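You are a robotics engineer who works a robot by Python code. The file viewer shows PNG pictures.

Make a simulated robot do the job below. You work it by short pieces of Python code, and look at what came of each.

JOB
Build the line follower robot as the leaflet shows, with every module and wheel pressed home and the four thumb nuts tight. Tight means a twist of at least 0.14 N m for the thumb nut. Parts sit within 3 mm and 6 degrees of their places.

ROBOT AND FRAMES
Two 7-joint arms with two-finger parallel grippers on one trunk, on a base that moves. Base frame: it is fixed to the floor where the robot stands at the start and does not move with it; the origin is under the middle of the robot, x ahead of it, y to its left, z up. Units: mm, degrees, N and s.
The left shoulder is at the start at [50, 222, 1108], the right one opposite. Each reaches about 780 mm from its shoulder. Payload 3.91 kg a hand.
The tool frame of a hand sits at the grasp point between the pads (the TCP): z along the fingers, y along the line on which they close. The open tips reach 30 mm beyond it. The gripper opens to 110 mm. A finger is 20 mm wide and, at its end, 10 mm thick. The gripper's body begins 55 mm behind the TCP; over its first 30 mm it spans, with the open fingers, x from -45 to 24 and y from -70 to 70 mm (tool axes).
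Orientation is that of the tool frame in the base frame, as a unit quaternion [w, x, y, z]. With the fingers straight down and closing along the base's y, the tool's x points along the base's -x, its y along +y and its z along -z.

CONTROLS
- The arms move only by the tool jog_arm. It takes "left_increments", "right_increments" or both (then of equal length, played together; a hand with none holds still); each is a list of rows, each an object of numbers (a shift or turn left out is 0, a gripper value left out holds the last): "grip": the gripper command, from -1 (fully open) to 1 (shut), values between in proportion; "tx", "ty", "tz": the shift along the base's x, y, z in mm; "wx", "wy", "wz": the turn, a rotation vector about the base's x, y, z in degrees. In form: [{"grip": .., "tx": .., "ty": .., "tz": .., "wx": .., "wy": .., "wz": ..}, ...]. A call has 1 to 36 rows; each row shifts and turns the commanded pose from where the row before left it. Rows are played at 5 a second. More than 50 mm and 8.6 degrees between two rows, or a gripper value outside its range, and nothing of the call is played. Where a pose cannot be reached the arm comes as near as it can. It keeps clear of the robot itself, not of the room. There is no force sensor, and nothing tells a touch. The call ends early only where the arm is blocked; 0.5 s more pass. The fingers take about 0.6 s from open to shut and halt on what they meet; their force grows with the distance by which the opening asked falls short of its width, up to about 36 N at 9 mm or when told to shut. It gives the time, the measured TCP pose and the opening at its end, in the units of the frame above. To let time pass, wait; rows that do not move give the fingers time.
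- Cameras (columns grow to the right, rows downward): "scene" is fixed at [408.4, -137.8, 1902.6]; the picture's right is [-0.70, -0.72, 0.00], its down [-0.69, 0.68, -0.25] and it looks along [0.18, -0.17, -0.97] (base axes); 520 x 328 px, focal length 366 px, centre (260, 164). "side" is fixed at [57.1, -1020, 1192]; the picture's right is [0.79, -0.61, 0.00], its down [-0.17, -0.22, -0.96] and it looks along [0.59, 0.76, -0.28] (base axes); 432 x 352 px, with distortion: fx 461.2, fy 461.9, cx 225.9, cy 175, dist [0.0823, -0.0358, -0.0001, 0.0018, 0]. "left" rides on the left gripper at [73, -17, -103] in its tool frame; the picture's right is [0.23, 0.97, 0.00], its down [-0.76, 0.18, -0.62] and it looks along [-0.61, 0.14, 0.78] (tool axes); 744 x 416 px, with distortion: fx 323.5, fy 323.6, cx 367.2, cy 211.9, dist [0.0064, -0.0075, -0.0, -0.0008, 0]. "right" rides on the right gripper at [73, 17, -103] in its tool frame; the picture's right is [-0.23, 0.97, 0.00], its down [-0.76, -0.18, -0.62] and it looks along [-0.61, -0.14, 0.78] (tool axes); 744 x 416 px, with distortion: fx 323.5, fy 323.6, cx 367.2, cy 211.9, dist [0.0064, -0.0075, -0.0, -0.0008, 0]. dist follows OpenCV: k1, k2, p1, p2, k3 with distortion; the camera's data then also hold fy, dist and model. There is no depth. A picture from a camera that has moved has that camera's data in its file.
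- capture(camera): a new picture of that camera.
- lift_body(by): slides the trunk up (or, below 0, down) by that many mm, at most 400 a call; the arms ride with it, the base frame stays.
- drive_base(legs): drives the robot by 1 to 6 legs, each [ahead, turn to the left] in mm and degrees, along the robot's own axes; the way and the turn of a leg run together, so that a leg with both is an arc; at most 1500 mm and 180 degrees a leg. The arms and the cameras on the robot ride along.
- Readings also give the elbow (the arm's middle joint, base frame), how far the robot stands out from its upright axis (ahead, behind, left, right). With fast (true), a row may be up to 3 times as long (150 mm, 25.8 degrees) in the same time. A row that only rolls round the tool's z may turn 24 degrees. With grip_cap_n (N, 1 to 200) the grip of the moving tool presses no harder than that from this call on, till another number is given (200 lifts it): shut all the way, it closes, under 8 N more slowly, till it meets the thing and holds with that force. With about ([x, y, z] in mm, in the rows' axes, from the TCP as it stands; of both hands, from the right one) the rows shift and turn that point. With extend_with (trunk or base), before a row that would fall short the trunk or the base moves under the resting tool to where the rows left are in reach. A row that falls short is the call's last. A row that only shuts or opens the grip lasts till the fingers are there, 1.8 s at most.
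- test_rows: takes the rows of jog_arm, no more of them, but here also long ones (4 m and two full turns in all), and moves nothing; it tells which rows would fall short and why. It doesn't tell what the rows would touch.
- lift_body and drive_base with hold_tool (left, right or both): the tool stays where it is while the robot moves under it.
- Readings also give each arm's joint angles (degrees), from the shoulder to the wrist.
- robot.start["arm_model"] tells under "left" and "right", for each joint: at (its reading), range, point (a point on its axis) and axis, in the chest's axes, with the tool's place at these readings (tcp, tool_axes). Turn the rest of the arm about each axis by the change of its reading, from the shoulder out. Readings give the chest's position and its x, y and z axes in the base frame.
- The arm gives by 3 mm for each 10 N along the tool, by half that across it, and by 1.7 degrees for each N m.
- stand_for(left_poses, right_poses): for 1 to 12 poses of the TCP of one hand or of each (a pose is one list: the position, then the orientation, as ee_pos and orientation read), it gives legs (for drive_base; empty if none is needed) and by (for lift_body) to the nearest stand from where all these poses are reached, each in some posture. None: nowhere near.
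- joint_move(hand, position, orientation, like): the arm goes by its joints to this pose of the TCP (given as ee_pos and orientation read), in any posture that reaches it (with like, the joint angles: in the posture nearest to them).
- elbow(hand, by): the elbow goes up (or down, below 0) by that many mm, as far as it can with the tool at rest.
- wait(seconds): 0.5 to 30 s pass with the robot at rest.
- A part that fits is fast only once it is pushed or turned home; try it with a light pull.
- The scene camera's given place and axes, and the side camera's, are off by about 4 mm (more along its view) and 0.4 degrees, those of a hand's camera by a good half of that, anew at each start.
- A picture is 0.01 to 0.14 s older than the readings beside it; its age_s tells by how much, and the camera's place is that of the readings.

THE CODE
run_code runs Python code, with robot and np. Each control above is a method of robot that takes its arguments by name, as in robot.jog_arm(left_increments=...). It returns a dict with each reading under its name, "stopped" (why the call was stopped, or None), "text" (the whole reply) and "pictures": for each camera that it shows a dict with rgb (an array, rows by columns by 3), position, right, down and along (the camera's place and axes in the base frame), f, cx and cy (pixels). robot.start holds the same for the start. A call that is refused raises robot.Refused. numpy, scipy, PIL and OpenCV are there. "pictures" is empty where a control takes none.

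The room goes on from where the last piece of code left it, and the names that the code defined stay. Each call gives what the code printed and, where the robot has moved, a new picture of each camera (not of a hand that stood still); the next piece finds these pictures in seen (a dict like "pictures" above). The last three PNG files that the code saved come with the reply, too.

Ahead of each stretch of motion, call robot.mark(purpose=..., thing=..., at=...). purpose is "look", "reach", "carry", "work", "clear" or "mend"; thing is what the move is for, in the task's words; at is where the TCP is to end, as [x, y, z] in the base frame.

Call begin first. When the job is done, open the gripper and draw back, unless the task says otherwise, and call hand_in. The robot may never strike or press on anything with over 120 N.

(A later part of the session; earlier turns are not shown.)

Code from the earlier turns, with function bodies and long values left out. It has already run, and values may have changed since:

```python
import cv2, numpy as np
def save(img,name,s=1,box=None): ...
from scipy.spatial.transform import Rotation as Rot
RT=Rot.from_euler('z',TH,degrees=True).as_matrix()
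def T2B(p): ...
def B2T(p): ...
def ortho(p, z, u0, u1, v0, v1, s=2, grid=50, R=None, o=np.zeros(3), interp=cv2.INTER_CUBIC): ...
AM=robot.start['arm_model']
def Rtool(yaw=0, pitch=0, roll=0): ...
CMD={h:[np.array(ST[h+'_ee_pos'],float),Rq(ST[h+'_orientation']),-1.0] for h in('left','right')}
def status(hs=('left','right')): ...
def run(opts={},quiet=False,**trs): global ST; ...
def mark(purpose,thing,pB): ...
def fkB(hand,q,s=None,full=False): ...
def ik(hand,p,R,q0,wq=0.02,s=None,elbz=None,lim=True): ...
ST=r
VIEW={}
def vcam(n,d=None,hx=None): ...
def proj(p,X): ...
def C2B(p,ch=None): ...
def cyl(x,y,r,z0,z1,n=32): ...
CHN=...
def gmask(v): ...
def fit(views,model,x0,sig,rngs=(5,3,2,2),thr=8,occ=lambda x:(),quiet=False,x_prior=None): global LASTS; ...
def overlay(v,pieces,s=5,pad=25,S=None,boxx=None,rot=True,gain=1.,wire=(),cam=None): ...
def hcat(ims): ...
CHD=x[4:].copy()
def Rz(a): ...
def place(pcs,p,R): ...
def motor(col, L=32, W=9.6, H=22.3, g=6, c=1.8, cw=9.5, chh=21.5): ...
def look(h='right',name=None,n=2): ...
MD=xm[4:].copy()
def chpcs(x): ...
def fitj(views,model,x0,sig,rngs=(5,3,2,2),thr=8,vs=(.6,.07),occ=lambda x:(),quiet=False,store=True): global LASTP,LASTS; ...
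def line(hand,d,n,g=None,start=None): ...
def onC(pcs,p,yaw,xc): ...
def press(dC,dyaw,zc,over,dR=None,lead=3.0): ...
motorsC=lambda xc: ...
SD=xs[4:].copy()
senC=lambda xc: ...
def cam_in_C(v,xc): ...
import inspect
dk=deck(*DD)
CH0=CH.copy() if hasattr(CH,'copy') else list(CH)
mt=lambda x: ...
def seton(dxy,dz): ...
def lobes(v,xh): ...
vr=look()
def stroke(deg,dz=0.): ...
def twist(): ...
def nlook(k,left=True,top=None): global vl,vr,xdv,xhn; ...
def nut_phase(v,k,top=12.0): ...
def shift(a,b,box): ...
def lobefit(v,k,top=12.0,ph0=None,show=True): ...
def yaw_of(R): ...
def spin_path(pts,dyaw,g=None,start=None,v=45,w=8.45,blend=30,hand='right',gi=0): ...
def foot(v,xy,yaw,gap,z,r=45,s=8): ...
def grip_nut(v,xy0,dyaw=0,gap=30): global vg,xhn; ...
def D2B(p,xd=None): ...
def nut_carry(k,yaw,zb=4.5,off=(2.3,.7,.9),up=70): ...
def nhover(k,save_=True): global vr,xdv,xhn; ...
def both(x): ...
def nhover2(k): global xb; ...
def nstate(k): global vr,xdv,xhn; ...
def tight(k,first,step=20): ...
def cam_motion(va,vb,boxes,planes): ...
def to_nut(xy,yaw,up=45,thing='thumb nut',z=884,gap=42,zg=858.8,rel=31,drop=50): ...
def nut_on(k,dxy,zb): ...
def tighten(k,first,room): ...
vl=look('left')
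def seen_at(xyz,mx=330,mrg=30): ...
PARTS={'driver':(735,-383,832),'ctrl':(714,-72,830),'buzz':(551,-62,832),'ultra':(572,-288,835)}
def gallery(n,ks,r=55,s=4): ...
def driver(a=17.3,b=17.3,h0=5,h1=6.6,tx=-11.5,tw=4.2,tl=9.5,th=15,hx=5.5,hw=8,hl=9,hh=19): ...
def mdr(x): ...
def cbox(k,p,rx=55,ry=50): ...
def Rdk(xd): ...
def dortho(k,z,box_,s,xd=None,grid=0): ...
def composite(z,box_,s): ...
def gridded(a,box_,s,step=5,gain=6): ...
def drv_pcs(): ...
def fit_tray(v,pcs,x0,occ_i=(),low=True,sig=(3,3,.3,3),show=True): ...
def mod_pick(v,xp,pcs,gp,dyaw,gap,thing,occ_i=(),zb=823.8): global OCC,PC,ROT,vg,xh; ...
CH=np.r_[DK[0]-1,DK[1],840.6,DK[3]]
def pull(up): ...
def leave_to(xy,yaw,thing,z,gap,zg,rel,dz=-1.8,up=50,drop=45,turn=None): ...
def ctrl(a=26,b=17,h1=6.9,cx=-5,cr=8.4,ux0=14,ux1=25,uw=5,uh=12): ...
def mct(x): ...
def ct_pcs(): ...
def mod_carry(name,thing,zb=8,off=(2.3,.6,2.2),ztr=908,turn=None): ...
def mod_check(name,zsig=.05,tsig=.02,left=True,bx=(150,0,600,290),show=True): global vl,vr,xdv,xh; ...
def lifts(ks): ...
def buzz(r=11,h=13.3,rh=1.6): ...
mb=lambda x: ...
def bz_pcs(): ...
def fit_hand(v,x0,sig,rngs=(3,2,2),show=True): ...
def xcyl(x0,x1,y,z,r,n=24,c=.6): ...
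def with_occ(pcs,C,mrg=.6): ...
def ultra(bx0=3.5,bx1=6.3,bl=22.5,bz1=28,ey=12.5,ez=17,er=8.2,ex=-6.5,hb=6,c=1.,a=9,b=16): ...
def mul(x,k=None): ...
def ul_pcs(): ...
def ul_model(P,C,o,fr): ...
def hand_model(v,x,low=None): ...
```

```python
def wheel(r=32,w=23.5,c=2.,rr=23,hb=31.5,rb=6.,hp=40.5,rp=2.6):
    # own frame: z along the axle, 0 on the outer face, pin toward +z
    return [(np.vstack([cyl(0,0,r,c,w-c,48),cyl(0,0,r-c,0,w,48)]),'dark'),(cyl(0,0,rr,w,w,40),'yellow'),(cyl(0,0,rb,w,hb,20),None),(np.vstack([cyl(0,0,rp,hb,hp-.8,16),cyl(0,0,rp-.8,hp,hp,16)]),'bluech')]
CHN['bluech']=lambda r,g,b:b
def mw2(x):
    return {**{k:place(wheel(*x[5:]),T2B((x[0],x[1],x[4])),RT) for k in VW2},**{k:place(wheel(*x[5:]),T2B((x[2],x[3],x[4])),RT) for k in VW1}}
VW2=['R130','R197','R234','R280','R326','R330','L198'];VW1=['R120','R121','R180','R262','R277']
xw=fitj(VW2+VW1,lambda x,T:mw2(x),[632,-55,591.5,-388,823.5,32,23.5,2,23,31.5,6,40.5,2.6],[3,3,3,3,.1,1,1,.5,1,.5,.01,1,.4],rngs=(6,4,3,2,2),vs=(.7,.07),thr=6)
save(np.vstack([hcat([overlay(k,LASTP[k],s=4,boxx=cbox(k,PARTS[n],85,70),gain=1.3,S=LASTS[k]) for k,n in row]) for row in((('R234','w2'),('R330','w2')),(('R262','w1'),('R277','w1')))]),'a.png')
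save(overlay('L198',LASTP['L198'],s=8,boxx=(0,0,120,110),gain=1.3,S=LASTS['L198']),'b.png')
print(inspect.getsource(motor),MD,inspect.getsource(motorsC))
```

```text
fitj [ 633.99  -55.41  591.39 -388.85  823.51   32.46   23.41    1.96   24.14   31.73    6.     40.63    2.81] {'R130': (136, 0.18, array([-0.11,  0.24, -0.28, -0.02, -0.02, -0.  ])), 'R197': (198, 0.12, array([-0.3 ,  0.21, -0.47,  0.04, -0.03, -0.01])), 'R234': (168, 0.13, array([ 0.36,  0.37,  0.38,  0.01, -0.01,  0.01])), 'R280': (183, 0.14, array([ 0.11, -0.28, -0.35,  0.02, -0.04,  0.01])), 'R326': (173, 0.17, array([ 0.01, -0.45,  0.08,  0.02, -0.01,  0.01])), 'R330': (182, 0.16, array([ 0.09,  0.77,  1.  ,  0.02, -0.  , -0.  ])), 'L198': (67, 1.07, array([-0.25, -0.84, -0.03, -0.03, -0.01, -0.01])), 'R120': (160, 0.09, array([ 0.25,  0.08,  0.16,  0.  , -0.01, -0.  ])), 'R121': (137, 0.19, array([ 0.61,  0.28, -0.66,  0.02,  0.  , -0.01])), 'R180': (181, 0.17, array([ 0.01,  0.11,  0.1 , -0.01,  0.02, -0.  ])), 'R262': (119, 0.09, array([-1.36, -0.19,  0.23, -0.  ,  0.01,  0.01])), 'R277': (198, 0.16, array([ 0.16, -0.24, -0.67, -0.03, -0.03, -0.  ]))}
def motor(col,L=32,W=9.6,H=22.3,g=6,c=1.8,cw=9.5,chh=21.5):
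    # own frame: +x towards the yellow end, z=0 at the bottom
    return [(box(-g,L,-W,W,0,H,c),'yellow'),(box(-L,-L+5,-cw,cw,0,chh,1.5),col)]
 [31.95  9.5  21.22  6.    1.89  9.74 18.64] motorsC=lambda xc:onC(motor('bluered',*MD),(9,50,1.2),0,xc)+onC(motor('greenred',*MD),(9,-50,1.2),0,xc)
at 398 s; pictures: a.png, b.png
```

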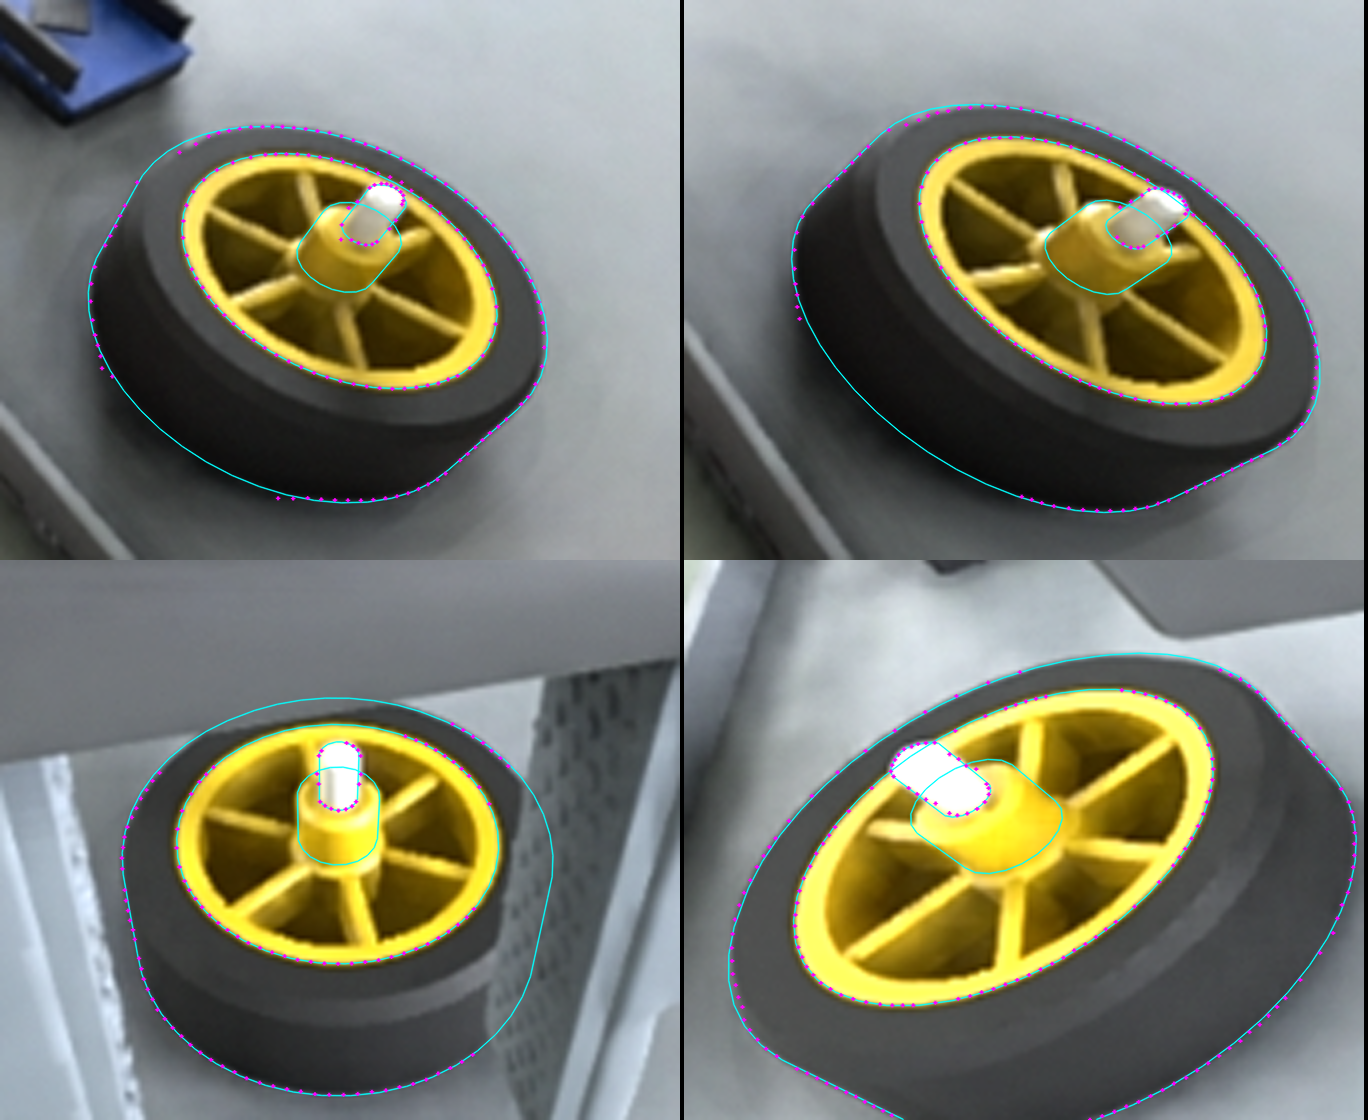

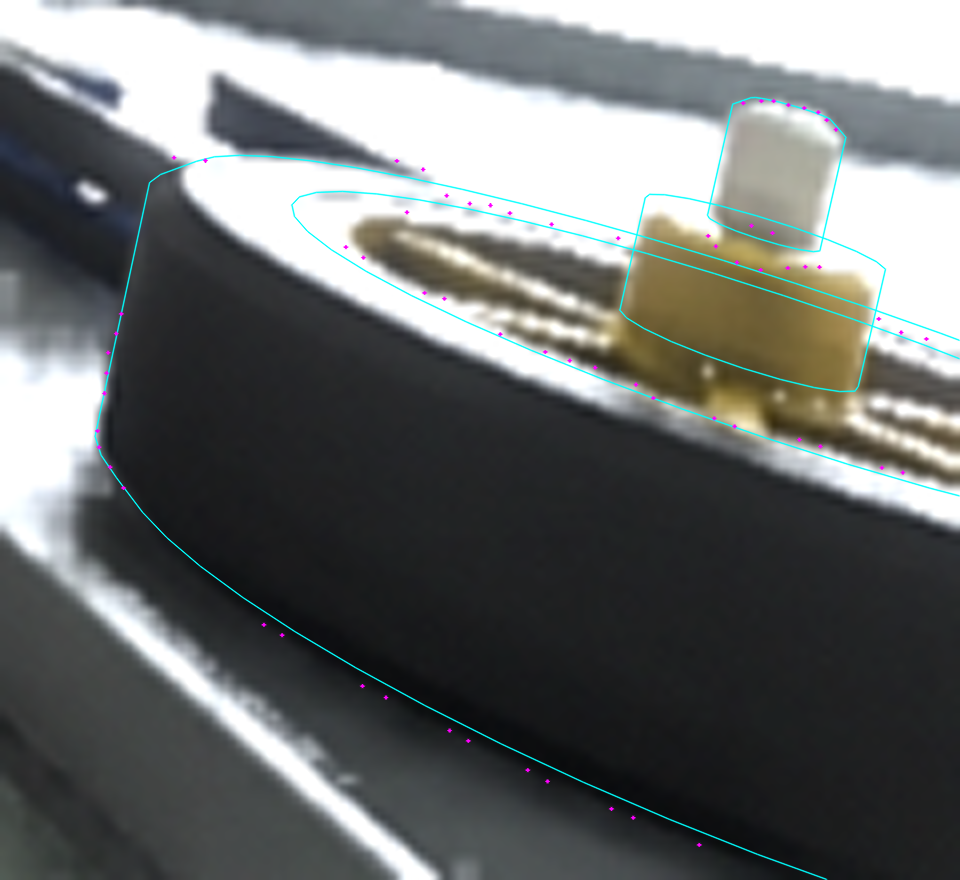

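```python
WD=np.array([32.45,23.5,2.,24.1,31.7,6.,40.6,2.75])
def ycirc(x,y,z,r,n=20):
    t=np.linspace(0,2*np.pi,n,endpoint=False);return np.c_[x+r*np.cos(t),np.full(n,y),z+r*np.sin(t)]
def chfull(xc,side,hx,hz,hr=3.0):
    return chpcs(xc)[:1]+onC(dk[:1],(1.05,-.4,38.9),0,xc)+[p for p in onC(motor(None,*MD),(9,50*side,1.2),0,xc)][:1]+onC([(ycirc(hx,59.5*side,hz,hr),'darkr')],(0,0,0),0,xc)
ims=[]
for k,side in(('R306',-1),('R307',-1),('R257',1),('R261',1),('R264',1),('R272',1),('R255',1)):
    x0=np.r_[705.3,132.6,840.7,-1.9,0,0,29.5,11.5,3.0]
    m=lambda x:with_occ(chfull(x[:6],side,*x[6:]),vcam(k)['position'],mrg=-.1)
    def m2(x):
        P=chfull(x[:6],side,*x[6:]);Q=with_occ(P[:3],vcam(k)['position'],mrg=.3);return Q+[P[3]]
    y=fit([k],m2,x0,[3,3,1,1.5,.2,.2,2,2,.5],rngs=(8,5,3,2,2),thr=6,quiet=True)
    print(k,y.round(2),len(LASTS[k]),sum(s[0]==3 for s in LASTS[k]))
    u,w=proj(vcam(k),C2B((y[6],59.5*side,y[7]),y[:4])).round().astype(int)
    u=int(np.clip(u,45,699));w=int(np.clip(w,35,380));ims.append(overlay(k,m2(y),s=4,boxx=(u-45,w-35,u+45,w+35),S=LASTS[k],gain=1.1))
save(np.vstack([hcat(ims[:4]),hcat(ims[4:]+[ims[0]*0])]),'a.png')
```

```text
R306 [704.96 132.71 840.18  -2.15   0.55   0.02  29.21  11.98   3.25] 127 20
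R307 [709.36 135.23 843.15  -7.     4.19  -2.77  30.28  12.77   3.17] 355 15
R257 [705.15 133.95 841.6   -1.71  -0.38  -0.26  28.78  10.05   3.5 ] 386 18
R261 [705.73 134.87 840.96  -1.48   0.    -0.01  28.75  10.37   3.27] 462 20
R264 [705.9  134.61 841.19  -1.3    0.09  -0.47  29.18  10.28   3.33] 353 18
R272 [705.55 132.32 841.23  -1.94   0.03   0.1   29.25  10.28   3.3 ] 322 20
R255 [706.11 132.96 840.21  -1.73   0.36  -0.06  28.35  10.3    3.48] 258 18
at 398 s; pictures: a.png
```

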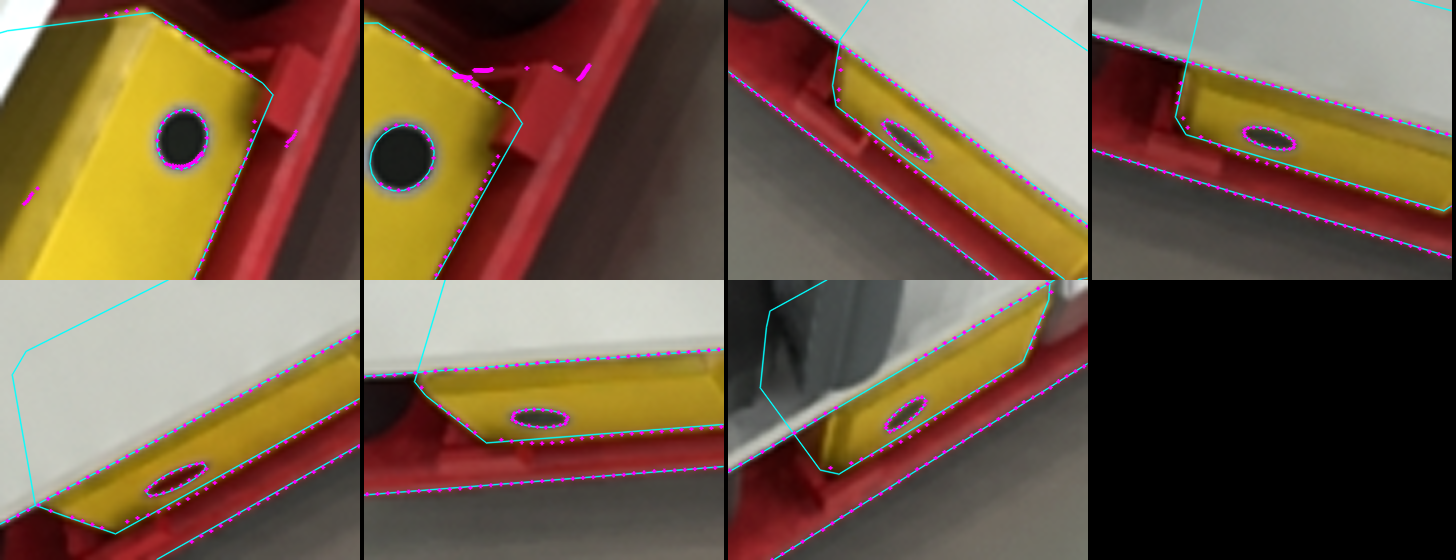

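```python
ims=[];res_=[]
for k in [k for k in VIEW if k[0]=='L' and k[1:].isdigit() and 125<int(k[1:])<197][::4]:
    c=cam_in_C(k,np.r_[CH0,0,0]);print(k,'cam',c['position'].round())
    def m2(x):
        P=chpcs(x[:6])[:2]+onC(motor(None,*MD),(9,50,1.2),0,x[:6])[:1]
        return with_occ(P,vcam(k)['position'],mrg=.3)+onC([(ycirc(x[6],59.5,x[7],x[8]),'darkr')],(0,0,0),0,x[:6])
    u,w=proj(vcam(k),C2B((29,59.5,11.5),CH0)).round().astype(int)
    if not(20<u<724 and 20<w<396) or gmask(k)[w,u]: continue
    y=fit([k],m2,np.r_[CH0,0,0,29.1,11.3,3.2],[3,3,1.5,1.5,.2,.2,2,2,.3],rngs=(5,3,2,2),thr=6,quiet=True)
    print(k,y.round(2),len(LASTS[k]),sum(s[0]==3 for s in LASTS[k]))
    ims.append(overlay(k,m2(y),s=6,boxx=(u-30,w-25,u+30,w+25),S=LASTS[k],gain=1.2))
save(hcat(ims[:4]) if ims else VIEW['L198']['rgb'],'a.png')
vs=look('side');u,w=proj(vcam(vs),C2B((29,-59.5,11.5))).round().astype(int);save(overlay(vs,[],s=12,boxx=(u-60,w-35,u+35,w+25),gain=1.1),'b.png')
```

```text
L127 cam [-230.  -17.   20.]
L139 cam [-230.  -17.   20.]
L149 cam [-230.  -16.   20.]
L157 cam [-121.  176.    7.]
L157 [704.26 134.16 839.8   -0.98  -0.18  -0.09  29.55  11.21   3.31] 278 20
L165 cam [-121.  176.    8.]
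L165 [704.51 133.88 840.15  -0.68  -0.11  -0.11  29.64  11.23   3.3 ] 238 20
L177 cam [-121.  177.    8.]
L177 [704.28 134.9  840.55  -0.72   0.    -0.06  29.62  11.22   3.3 ] 234 20
L189 cam [-133.  269.   69.]
L189 [704.41 133.5  840.3   -0.2   -0.03   0.05  29.94  11.02   3.21] 184 20
at 398 s; pictures: a.png, b.png
```

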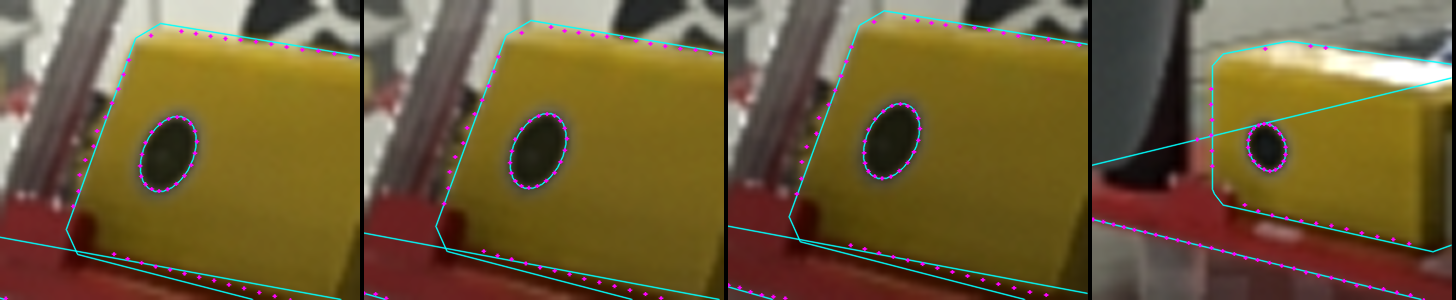

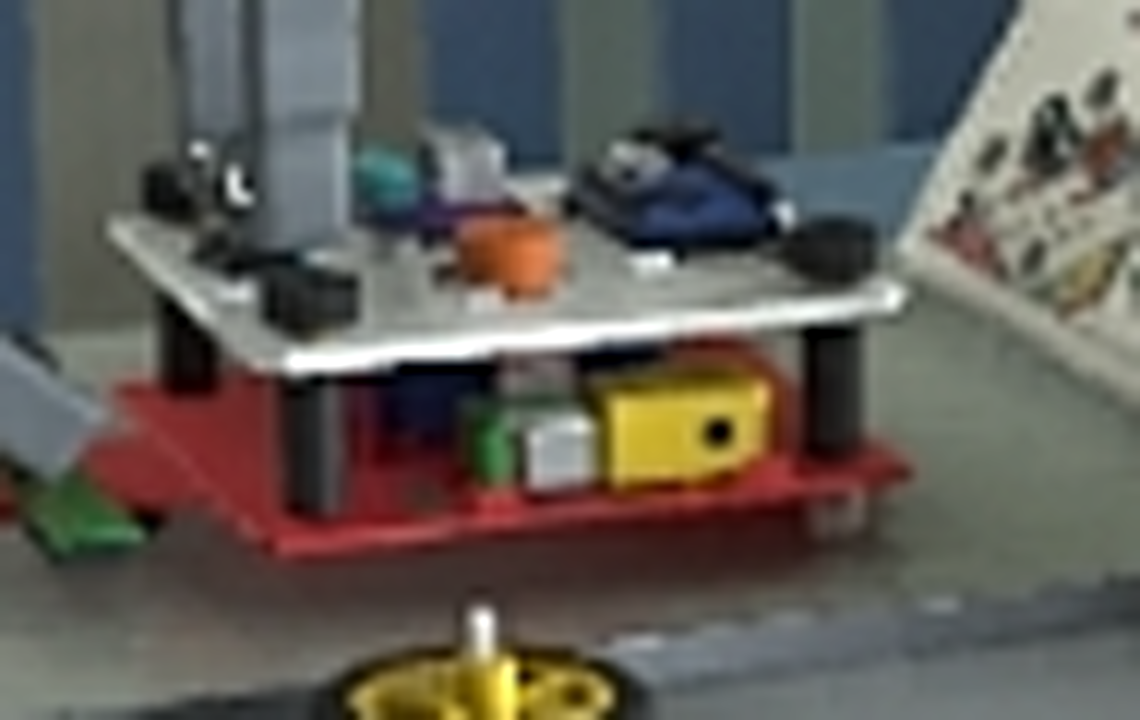

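```python
AX=(29.15,59.85,11.2)
ims=[]
for k,px in(('L149',(-89,0)),('L206',(-89,0)),('L165',(-89,0)),('L165',(52,47))):
    y=fit([k],lambda x:chpcs(x)[:2]+(senC(x) if k!='L149' else []),np.r_[CH0,0,0],[3,3,1.5,1.5,.15,.15],rngs=(5,3,2,2),thr=6,quiet=True)
    c=cam_in_C(k,y);d=np.r_[px,0]-c['position'];d[2]=0;d/=np.linalg.norm(d);t=np.cross([0,0,1.],d)
    print(k,y.round(2),c['position'].round(1))
    ims.append(np.clip(ortho(c,0,-28,4,-13,13,s=14,grid=2,R=np.array([[0,0,1.],t,-d]).T,o=np.r_[px,0])*1.5,0,255).astype(np.uint8))
save(hcat(ims),'a.png')
```

```text
L149 [704.22 133.95 839.26  -1.58  -0.39   0.25] [-229.7  -20.4   19.6]
L206 [700.05 132.88 844.64  -1.63  -0.14  -1.12] [-243.2  -18.7   39.4]
L165 [704.32 134.06 840.07  -0.28  -0.    -0.04] [-120.1  176.4    7.9]
L165 [704.32 134.06 840.07  -0.28  -0.    -0.04] [-120.1  176.4    7.9]
at 398 s; pictures: a.png
```

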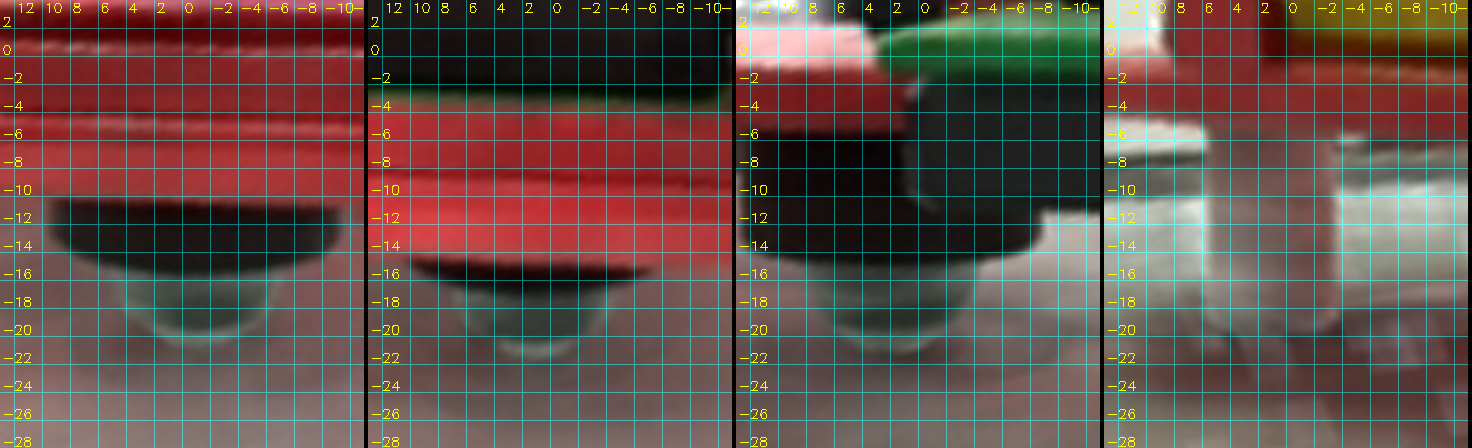

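```python
import inspect
import os
vs=look('scene');vd=look('side');vr=look('right');vl=look('left')
print(vs,vd,vr,vl)
from PIL import Image
Image.fromarray(np.hstack([cv2.resize(VIEW[vs]['rgb'],None,fx=2,fy=2,interpolation=cv2.INTER_CUBIC),cv2.resize(VIEW[vd]['rgb'],(805,656),interpolation=cv2.INTER_CUBIC)])).save('a.png')
Image.fromarray(cv2.resize(np.rot90(VIEW[vr]['rgb'],2).copy(),None,fx=2,fy=2,interpolation=cv2.INTER_CUBIC)).save('b.png')
Image.fromarray(cv2.resize(np.rot90(VIEW[vl]['rgb'],2).copy(),None,fx=2,fy=2,interpolation=cv2.INTER_CUBIC)).save('c.png')
status()
```

```text
S333 D334 R335 L336
left T [582.46 136.38 870.8 ] read-cmd [ 1.59  0.88 -0.93] rot [-0.05  0.02  0.23] gap 28.8 q [104.4, -7.4, -124.3, 101.8, 33.4, -50.0, 110.0]
right T [651.73 134.81 921.6 ] read-cmd [ 3.1   0.98 -0.46] rot [-0.24  0.09  0.41] gap 43.8 q [77.0, 38.8, -70.0, 92.0, 80.1, -102.2, 86.5]
at 398 s; pictures: a.png, b.png, c.png
```

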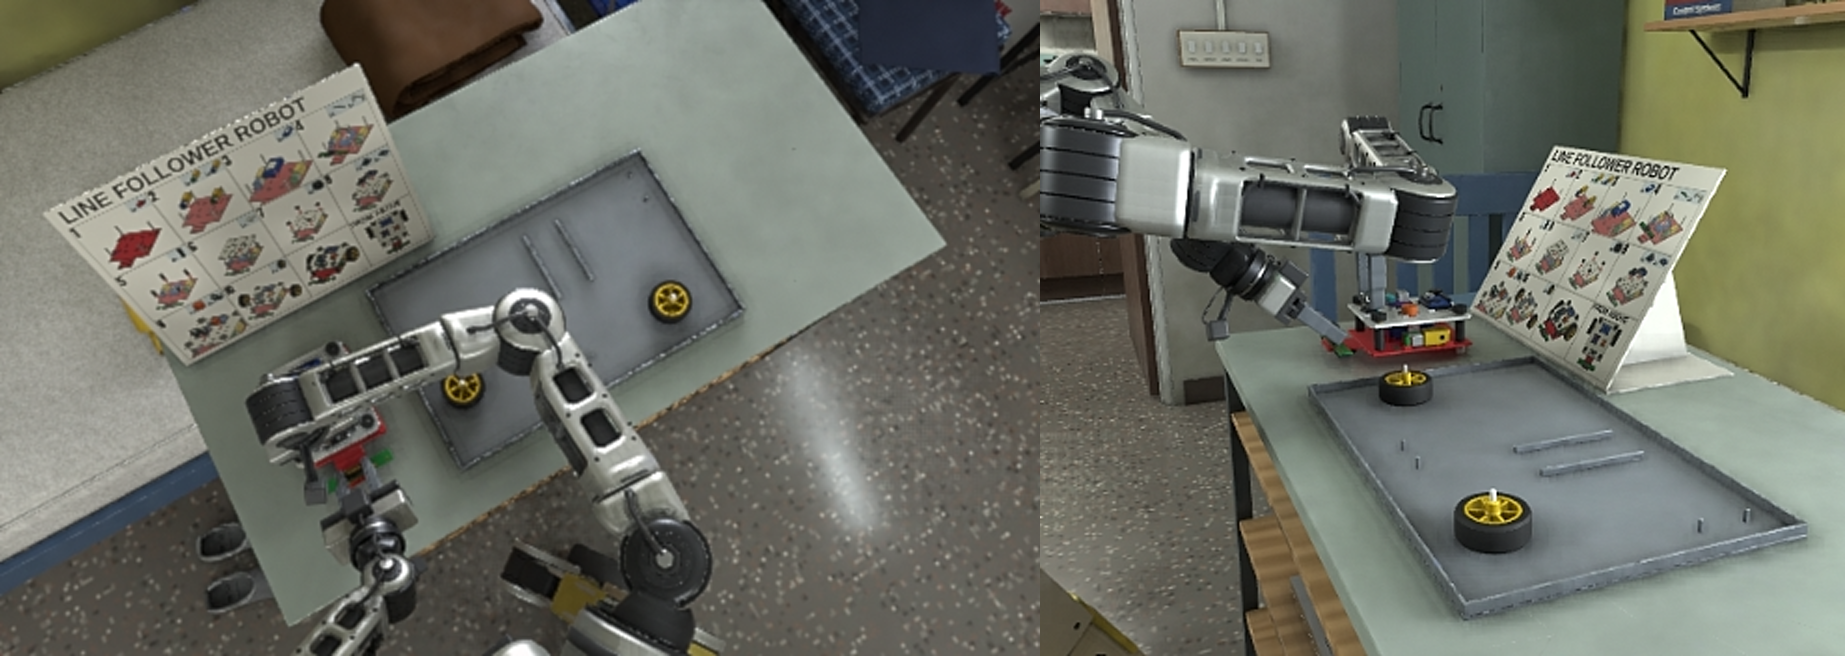

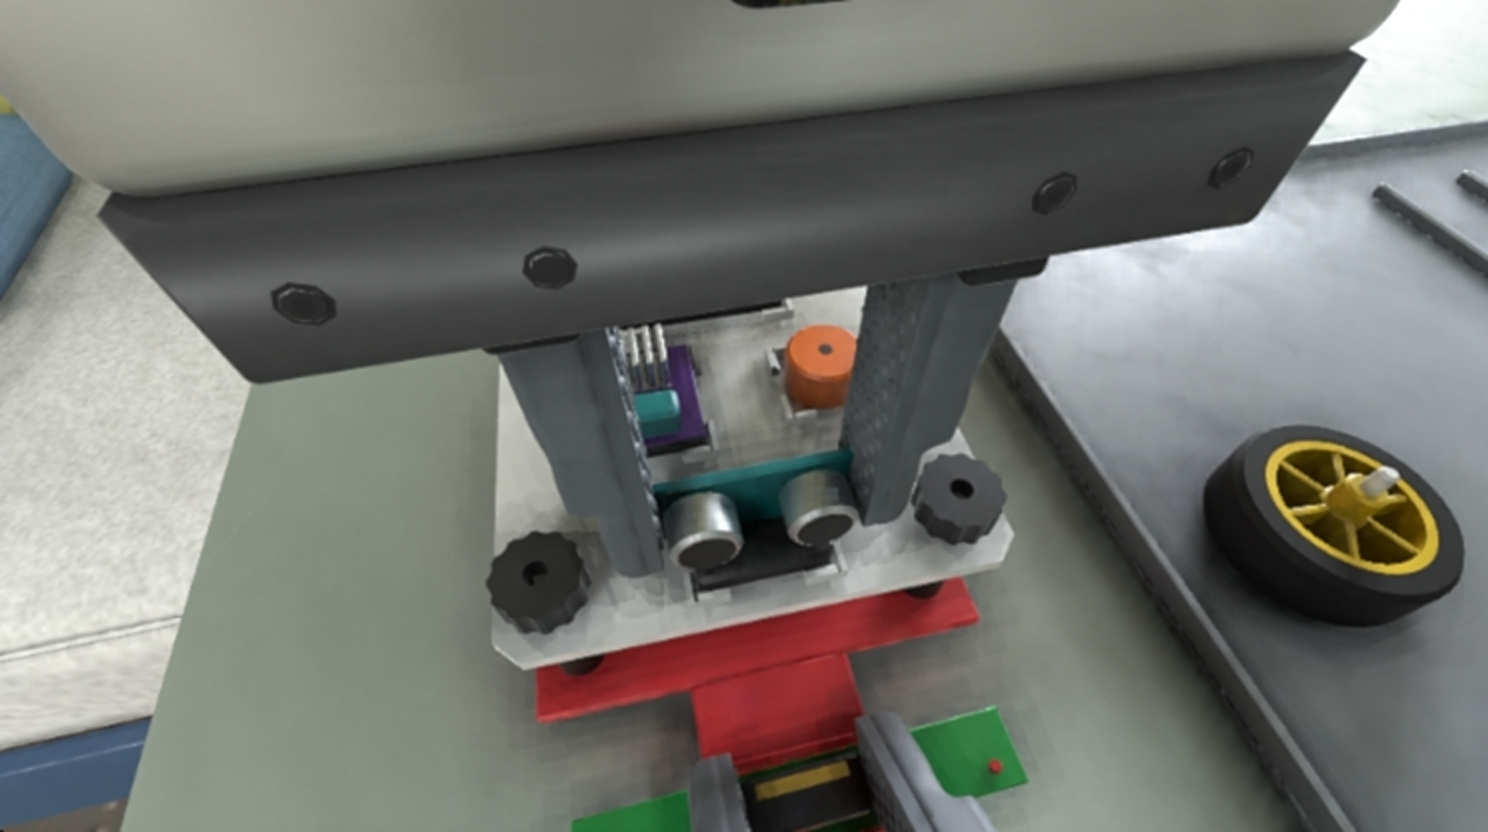

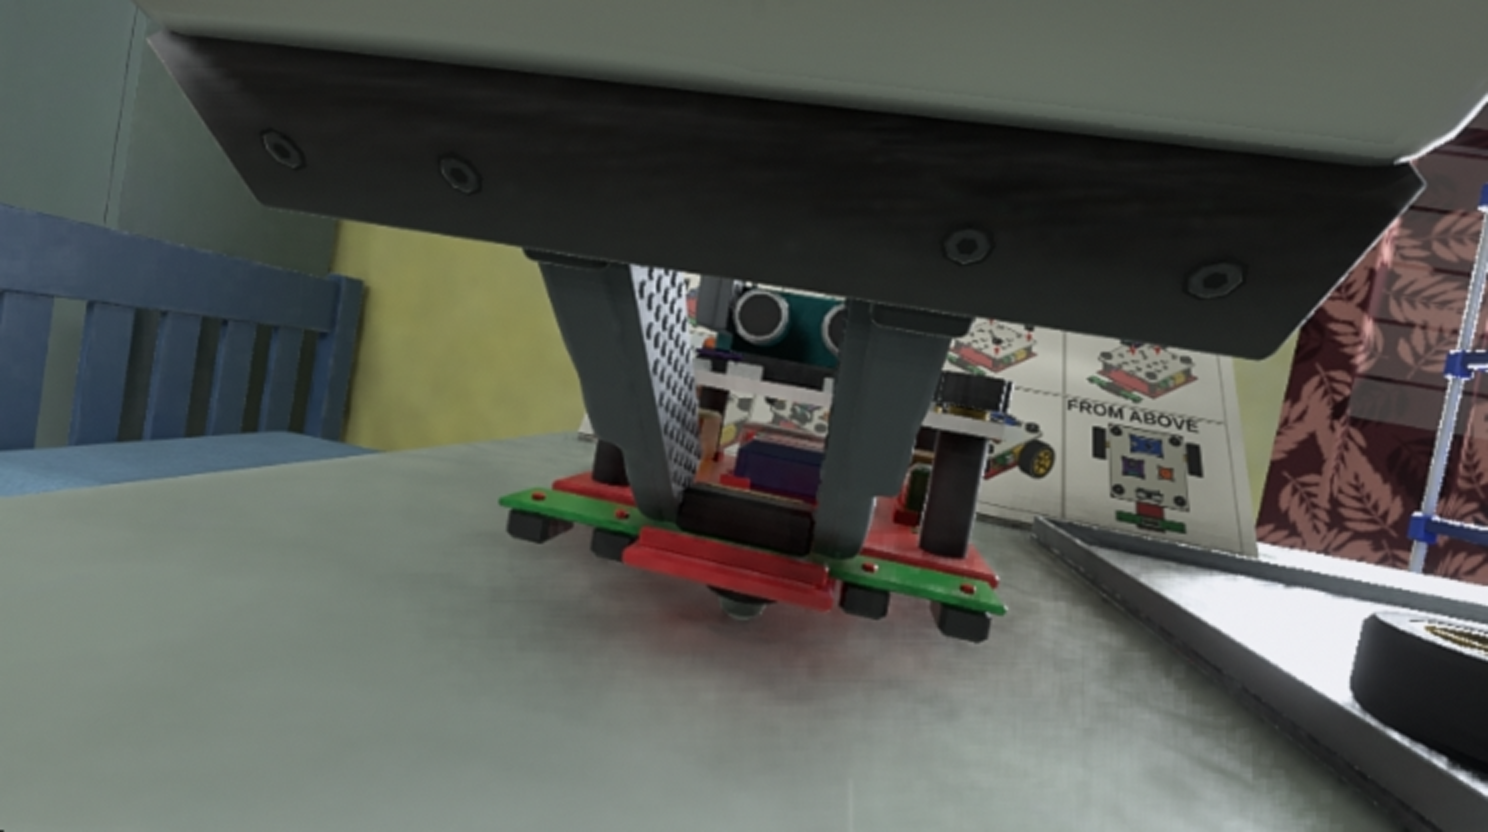

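```python
Ls=[k for k in VIEW if VIEW[k]['h']=='left']
for k in Ls:
    V=VIEW[k];print(k,B2T(V['P']).round(1),end=' | ')
print()
print(AM['left']['range'],AM['right']['range'])
print({k:ST[k] for k in ST if k not in('pictures','text')})
print(SD,MD,CHD,CH0,CH)
```

```text
L0 [ 402.1   26.7 1149.4] | L1 [ 515.2  175.8 1150.1] | LC [668.7 308.2 914.6] | L103 [668.7 308.3 914.6] | L107 [668.5 308.4 914.7] | L109 [563.2 137.8 893.6] | L111 [599.7 135.9 852.5] | L113 [599.7 136.1 852.5] | L115 [599.7 136.1 852.4] | L117 [599.8 135.7 853. ] | L123 [599.9 136.1 852.6] | L125 [599.8 135.9 852.5] | L127 [599.4 135.7 853.6] | L133 [600.3 135.3 852.2] | L135 [600.4 135.2 852.3] | L137 [600.7 135.  852.4] | L139 [599.8 135.6 852.2] | L141 [599.7 135.6 852.2] | L143 [599.6 135.6 852.2] | L147 [599.7 135.7 852.1] | L149 [599.7 135.7 852.1] | L151 [599.5 135.7 852.1] | L153 [599.2 135.5 852.1] | L155 [630.8 231.6 892.7] | L157 [641.4 202.3 878.4] | L159 [641.4 202.1 878.5] | L161 [641.1 202.1 878.5] | L163 [640.9 202.  879.4] | L165 [641.4 202.1 879.2] | L169 [641.5 202.1 879.2] | L171 [641.5 202.1 879.2] | L173 [641.5 202.  879.2] | L177 [641.3 202.8 880. ] | L179 [641.4 202.8 880. ] | L183 [641.3 202.8 880. ] | L185 [641.1 202.8 880.1] | L189 [662.2 313.  903.3] | L191 [662.2 313.1 903.4] | L193 [662.2 313.  903.4] | L195 [662.1 312.8 903.3] | L198 [555.8 137.3 893.8] | L200 [555.9 137.3 893.8] | L202 [555.8 137.3 893.8] | L204 [555.5 137.2 894.1] | L206 [581.2 137.4 871.6] | L209 [581.2 137.2 871.6] | L211 [581.2 137.3 871.6] | L213 [581.2 137.  871.8] | L215 [581.2 137.2 871.6] | L217 [581.5 137.2 871.7] | L219 [581.3 137.3 871.6] | L221 [581.3 137.2 871.7] | L223 [581.4 137.2 871.7] | L225 [581.2 137.2 871.6] | L227 [581.2 137.2 871.6] | L229 [581.2 137.2 871.6] | L231 [581.4 137.1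 871.7] | L233 [581.4 137.1 871.7] | L235 [581.3 137.4 871.6] | L237 [581.9 137.  871.4] | L239 [581.7 136.6 871.3] | L241 [581.1 136.3 871.5] | L245 [581.1 136.3 871.5] | L248 [581.5 136.6 871.4] | L259 [581.2 136.7 871.5] | L276 [580.8 136.7 871.4] | L291 [580.9 136.6 871.2] | L295 [581.  136.2 871.3] | L297 [580.9 135.9 871.3] | L299 [581.2 135.6 871. ] | L301 [581.3 135.7 871.2] | L303 [581.7 135.9 871.2] | L305 [581.4 135.9 871.1] | L309 [581.3 136.1 870.8] | L311 [581.3 135.8 871.5] | L313 [581.5 136.1 870.5] | L315 [581.7 136.7 871.8] | L319 [581.6 136.7 870.8] | L321 [581.3 136.5 871.1] | L323 [581.4 136.6 870.9] | L327 [581.5 136.6 870.9] | L329 [580.4 136.  871. ] | L331 [582.  136.9 871. ] | L336 [582.  136.9 871. ] | 
[[-66.0, 170.0], [-23.0, 147.0], [-147.0, 147.0], [2.0, 144.0], [-164.0, 164.0], [-115.0, 115.0], [-172.0, 172.0]] [[-66.0, 170.0], [-23.0, 147.0], [-147.0, 147.0], [2.0, 144.0], [-164.0, 164.0], [-115.0, 115.0], [-172.0, 172.0]]
{'stopped': None, 'time_s': 397.9, 'left_ee_pos': [598.0, -15.9, 870.8], 'left_orientation': [0.419, 0.119, 0.898, -0.058], 'left_finger_gap': 28.8, 'left_joint angles': [104.4, -7.4, -124.3, 101.8, 33.4, -50.0, 110.0], 'left_elbow': [401.5, 247.7, 1168.1], 'right_ee_pos': [664.6, -35.0, 921.6], 'right_orientation': [-0.001, 0.136, 0.991, -0.002], 'right_finger_gap': 43.8, 'right_joint angles': [77.0, 38.8, -70.0, 92.0, 80.1, -102.2, 86.5], 'right_elbow': [554.5, -294.7, 1055.4], "right joints allow a turn about the tool's z of": [90.0, -260.0], 'trunk travel left (down, up)': [-347.0, 135.0], 'robot x, y, heading': [145.5, -29.8, 20.8], 'stands out': [537.0, 293.0, 293.0, 465.0], 'chest position': [146.0, -26.8, 1104.2], 'chest axes': [[0.9365, 0.3506, -0.0003], [-0.3506, 0.9365, 0.0001], [0.0003, 0.0, 1.0]]}
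[55.28  9.14  1.1  15.13  5.43 10.11  0.  ] [31.95  9.5  21.22  6.    1.89  9.74 18.64] [ 72.6   63.02   3.54  22.02 121.   -32.69  50.08] [704.6  133.9  840.2   -0.55] [705.1  131.9  840.6   -2.05]
at 398 s; pictures: none, as the robot has not moved
```

```python
ims=[]
for k in ['L206','L231','L241','L291','L305','L336']:
    im=np.rot90(VIEW[k]['rgb'],2)[225:325,290:450].copy()
    im=cv2.resize(im,None,fx=5,fy=5,interpolation=cv2.INTER_CUBIC);cv2.putText(im,k,(5,25),0,.9,(255,255,0),2)
    for y in range(0,500,50): cv2.line(im,(0,y),(15,y),(0,255,255),1)
    ims.append(im)
Image.fromarray(np.vstack([np.hstack(ims[:2]),np.hstack(ims[2:4]),np.hstack(ims[4:])])).save('a.png')
def rb(x0,y0,x1,y1): return (744-x1,416-y1,744-x0,416-y0)
for k in ['L231','L241','L291','L305','L336']:
    print(k,'lip L',shift('L206',k,rb(305,270,335,292)),'lip R',shift('L206',k,rb(398,287,422,310)),'board L',shift('L206',k,rb(245,240,290,275)),'board R',shift('L206',k,rb(465,288,510,325)))
```

```text
L231 lip L [-2.42 -0.11] lip R [-0.59 -0.15] board L [ 0.02 -0.12] board R [-0.35  0.1 ]
L241 lip L [-0.3   0.59] lip R [0.08 0.03] board L [ 0.05 -0.07] board R [-0.19  0.11]
L291 lip L [0.31 1.12] lip R [-0.2   0.23] board L [0.08 0.16] board R [0.02 0.58]
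L305 lip L [0.21 0.97] lip R [-0.31  0.64] board L [0.25 0.16] board R [0.19 0.68]
L336 lip L [0.52 1.42] lip R [-0.29  0.59] board L [0.25 0.18] board R [-0.03  0.69]
at 398 s; pictures: a.png
```

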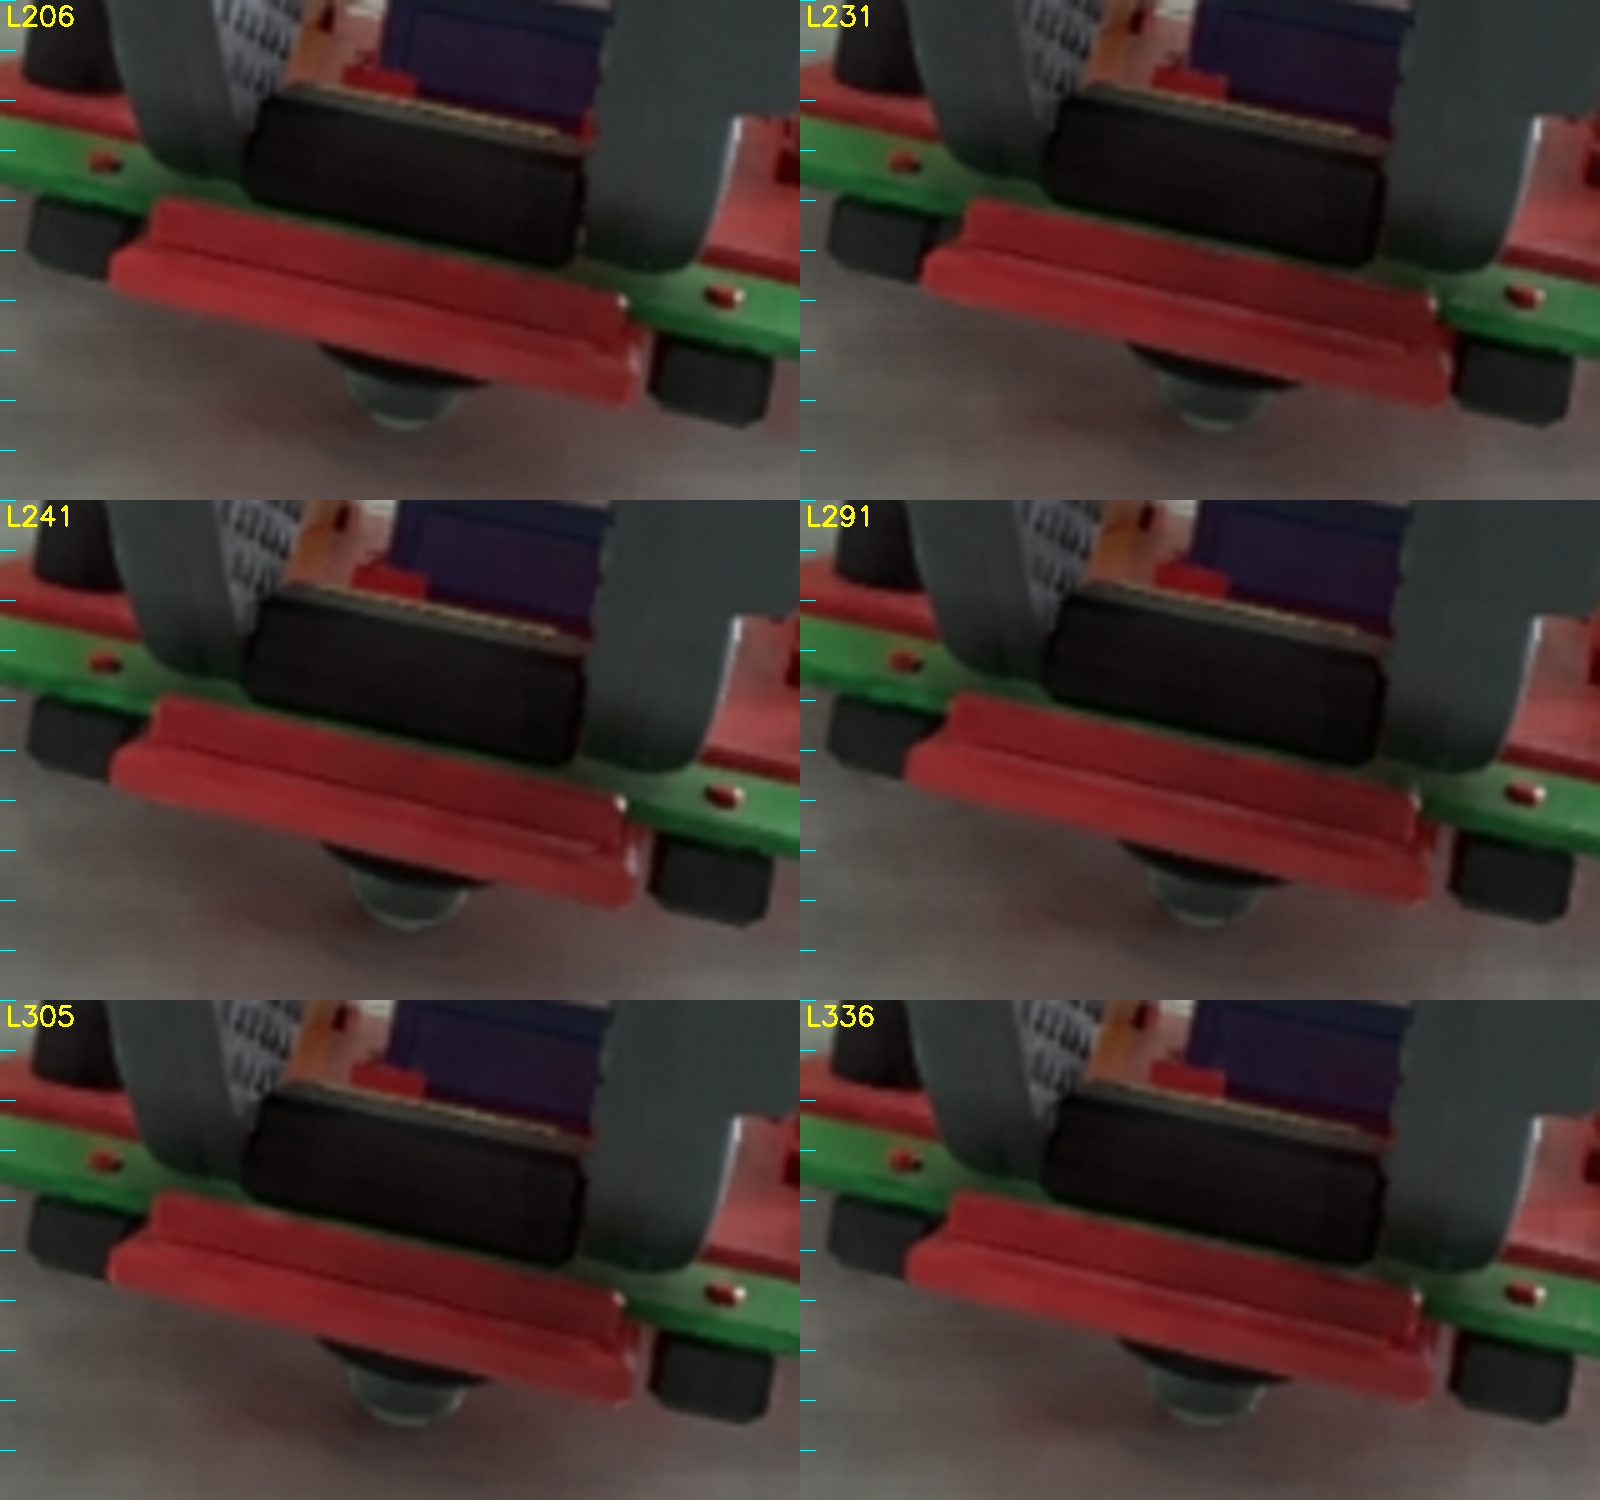

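```python
def fakeS(dpsi,fwd=0):
    b=np.r_[ST['robot x, y, heading'][:2],0];Rr=Rz(dpsi);hd=np.radians(ST['robot x, y, heading'][2]+dpsi/2)
    s=dict(ST);s['chest position']=list(b+Rr@(np.array(ST['chest position'])-b)+fwd*np.array([np.cos(hd),np.sin(hd),0]));s['chest axes']=(np.array(ST['chest axes'])@Rr.T).tolist();return s
def Rw(yaw,pitch,lean=0,spin=0): # lean: about v, hand toward the robot; spin: about z afterwards
    return RT@Rz(spin)@Rot.from_euler('y',-lean,degrees=True).as_matrix()@RT.T@Rtool(yaw,pitch)
def tcp(G,R,d): return T2B(G)-d*R[:,2]
def scan(hand,poses,s,q0):
    q=np.array(q0,float)
    for nm,p,R in poses:
        best=None
        for ez in (950,1000,1050,1100,1150,1200,1250,1300):
            qq,e=ik(hand,p,R,q,s=s,elbz=ez,wq=.01)
            rg=np.array(AM[hand]['range']);m=np.minimum(qq-rg[:,0],rg[:,1]-qq).min()
            if e<1.5 and (best is None or m>best[0]): best=(m,qq,ez)
        P,Rr,pts=fkB(hand,best[1] if best else qq,s,True)
        print(' ',nm,'dist %.0f'%np.linalg.norm(p-190*R[:,2]-pts[1]),('margin %.0f'%best[0],best[1].round(0),'elbow',B2T(pts[3]).round(0)) if best else 'NO')
        if best: q=best[1]
s8=fakeS(-27)
for hand,sg,W,S_,F in (('right',-1,(591.4,-388.9,838.5),(591,-330,856),(734,40,852)),('left',1,(634,-55.4,838.5),(545,250,852),(738,222,852))):
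    for opt,yaw,pk,fin in(('A',-90*sg,45,10),('B',90*sg,-45,-28)):
        print(hand,opt)
        ps=[('pick',W,Rw(yaw,pk),23),('mid',np.add(S_,[0,0,40]),Rw(yaw,0),23),('stand',S_,Rw(yaw,-pk),23),('regrip',S_,Rw(yaw,fin,10),12),('final',F,Rw(yaw,fin,10,-2),12)]
        scan(hand,[(n,tcp(G,R,d),R) for n,G,R,d in ps],s8,[60,30,-70,90,70,-90,0] if hand=='right' else [60,30,70,90,-70,-90,0])
```

```text
right A
  pick dist 507 ('margin 28', array([  25.,   79.,  -34.,   68.,  129.,  -87., -104.]), 'elbow', array([ 315., -483., 1050.]))
  mid dist 382 ('margin 23', array([ 85.,  80., -83., 107.,  90., -92., -55.]), 'elbow', array([ 343., -478., 1100.]))
  stand dist 374 ('margin 14', array([ 107.,   50., -131.,  109.,   72., -101.,  -24.]), 'elbow', array([ 457., -391., 1150.]))
  regrip dist 368 ('margin 34', array([  3.,  80.,  -6., 110.,  83., -78., -62.]), 'elbow', array([ 295., -488., 1050.]))
  final dist 515 ('margin 39', array([  90.,   16., -102.,   65.,   91.,  -66.,  -30.]), 'elbow', array([ 528., -221., 1100.]))
right B
  pick dist 507 ('margin 28', array([ 25.,  79., -34.,  68., 129., -87.,  76.]), 'elbow', array([ 315., -483., 1050.]))
  mid dist 382 ('margin 23', array([ 85.,  80., -83., 107.,  90., -92., 125.]), 'elbow', array([ 343., -478., 1100.]))
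  stand dist 374 ('margin 14', array([ 107.,   50., -131.,  109.,   72., -101.,  156.]), 'elbow', array([ 457., -391., 1150.]))
  regrip dist 404 ('margin 43', array([  90.,   91., -103.,  101.,  114.,  -61.,   96.]), 'elbow', array([ 288., -495., 1099.]))
  final dist 498 ('margin 33', array([  90.,   25., -106.,   72.,  106.,  -47.,  139.]), 'elbow', array([ 521., -269., 1100.]))
left A
  pick dist 502 NO
  mid dist 378 NO
  stand dist 415 NO
  regrip dist 351 NO
  final dist 541 NO
left B
  pick dist 502 NO
  mid dist 378 NO
  stand dist 415 NO
  regrip dist 371 NO
  final dist 554 ('margin 7', array([  66.,  -16.,   45.,   46.,  -17., -102.,   65.]), 'elbow', array([ 445.,  207., 1000.]))
at 398 s; pictures: none, as the robot has not moved
```

```python
for hand,sg,W,S_,F in (('left',1,(634,-55.4,838.5),(545,250,852),(738,222,852)),):
    for opt,yaw,pk,fin in(('A',-90*sg,45,10),('B',90*sg,-45,-28)):
        print(hand,opt)
        ps=[('pick',W,Rw(yaw,pk),23),('mid',np.add(S_,[0,0,40]),Rw(yaw,0),23),('stand',S_,Rw(yaw,-pk),23),('regrip',S_,Rw(yaw,fin,10),12),('final',F,Rw(yaw,fin,10,-2),12)]
        scan(hand,[(n,tcp(G,R,d),R) for n,G,R,d in ps],s8,[60,30,-70,90,70,-90,0 if opt=='A' else 120])
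print(AM['left']['axis'],AM['right']['axis'])
```

```text
left A
  pick dist 502 ('margin 33', array([ 80.,  10., -97.,  70., 120., -45., -54.]), 'elbow', array([ 451.,  310., 1050.]))
  mid dist 378 ('margin 34', array([ 103.,   45., -106.,  108.,   97.,  -81.,  -37.]), 'elbow', array([ 356.,  464., 1150.]))
  stand dist 415 ('margin 13', array([ 101.,   13., -123.,   98.,   85., -102.,  -16.]), 'elbow', array([ 448.,  328., 1150.]))
  regrip dist 351 ('margin 30', array([ 72.,  55., -79., 114.,  78., -76., -41.]), 'elbow', array([ 311.,  494., 1050.]))
  final dist 541 ('margin 43', array([  90.,   20., -104.,   54.,  104.,  -66.,  -70.]), 'elbow', array([ 439.,  360., 1100.]))
left B
  pick dist 502 ('margin 33', array([ 80.,  10., -97.,  70., 120., -45., 126.]), 'elbow', array([ 451.,  310., 1050.]))
  mid dist 378 ('margin 29', array([ 103.,   45., -106.,  108.,   97.,  -81.,  143.]), 'elbow', array([ 356.,  464., 1150.]))
  stand dist 415 ('margin 8', array([ 112.,    4., -137.,   98.,   96.,  -88.,  164.]), 'elbow', array([ 446.,  285., 1200.]))
  regrip dist 371 ('margin 35', array([ 68.,  62., -78., 109.,  96., -62., 121.]), 'elbow', array([ 278.,  510., 1050.]))
  final dist 554 ('margin 43', array([ 78.,  23., -80.,  46., 105., -72.,  95.]), 'elbow', array([ 428.,  373., 1050.]))
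[[0.0, -1.0, 0.0], [-0.4638, 0.0, 0.8859], [-0.8839, 0.068, -0.4627], [0.4476, -0.1637, -0.8791], [-0.2381, 0.9258, -0.2937], [0.9684, 0.2492, 0.0004], [-0.0005, 0.0005, 1.0]] [[0.0, -1.0, 0.0], [-0.8815, 0.0, -0.4721], [-0.2259, -0.8781, 0.4217], [-0.2112, 0.4668, 0.8588], [0.8873, 0.46, -0.0318], [0.4603, -0.8878, 0.0002], [0.0, -0.0003, -1.0]]
at 398 s; pictures: none, as the robot has not moved
```

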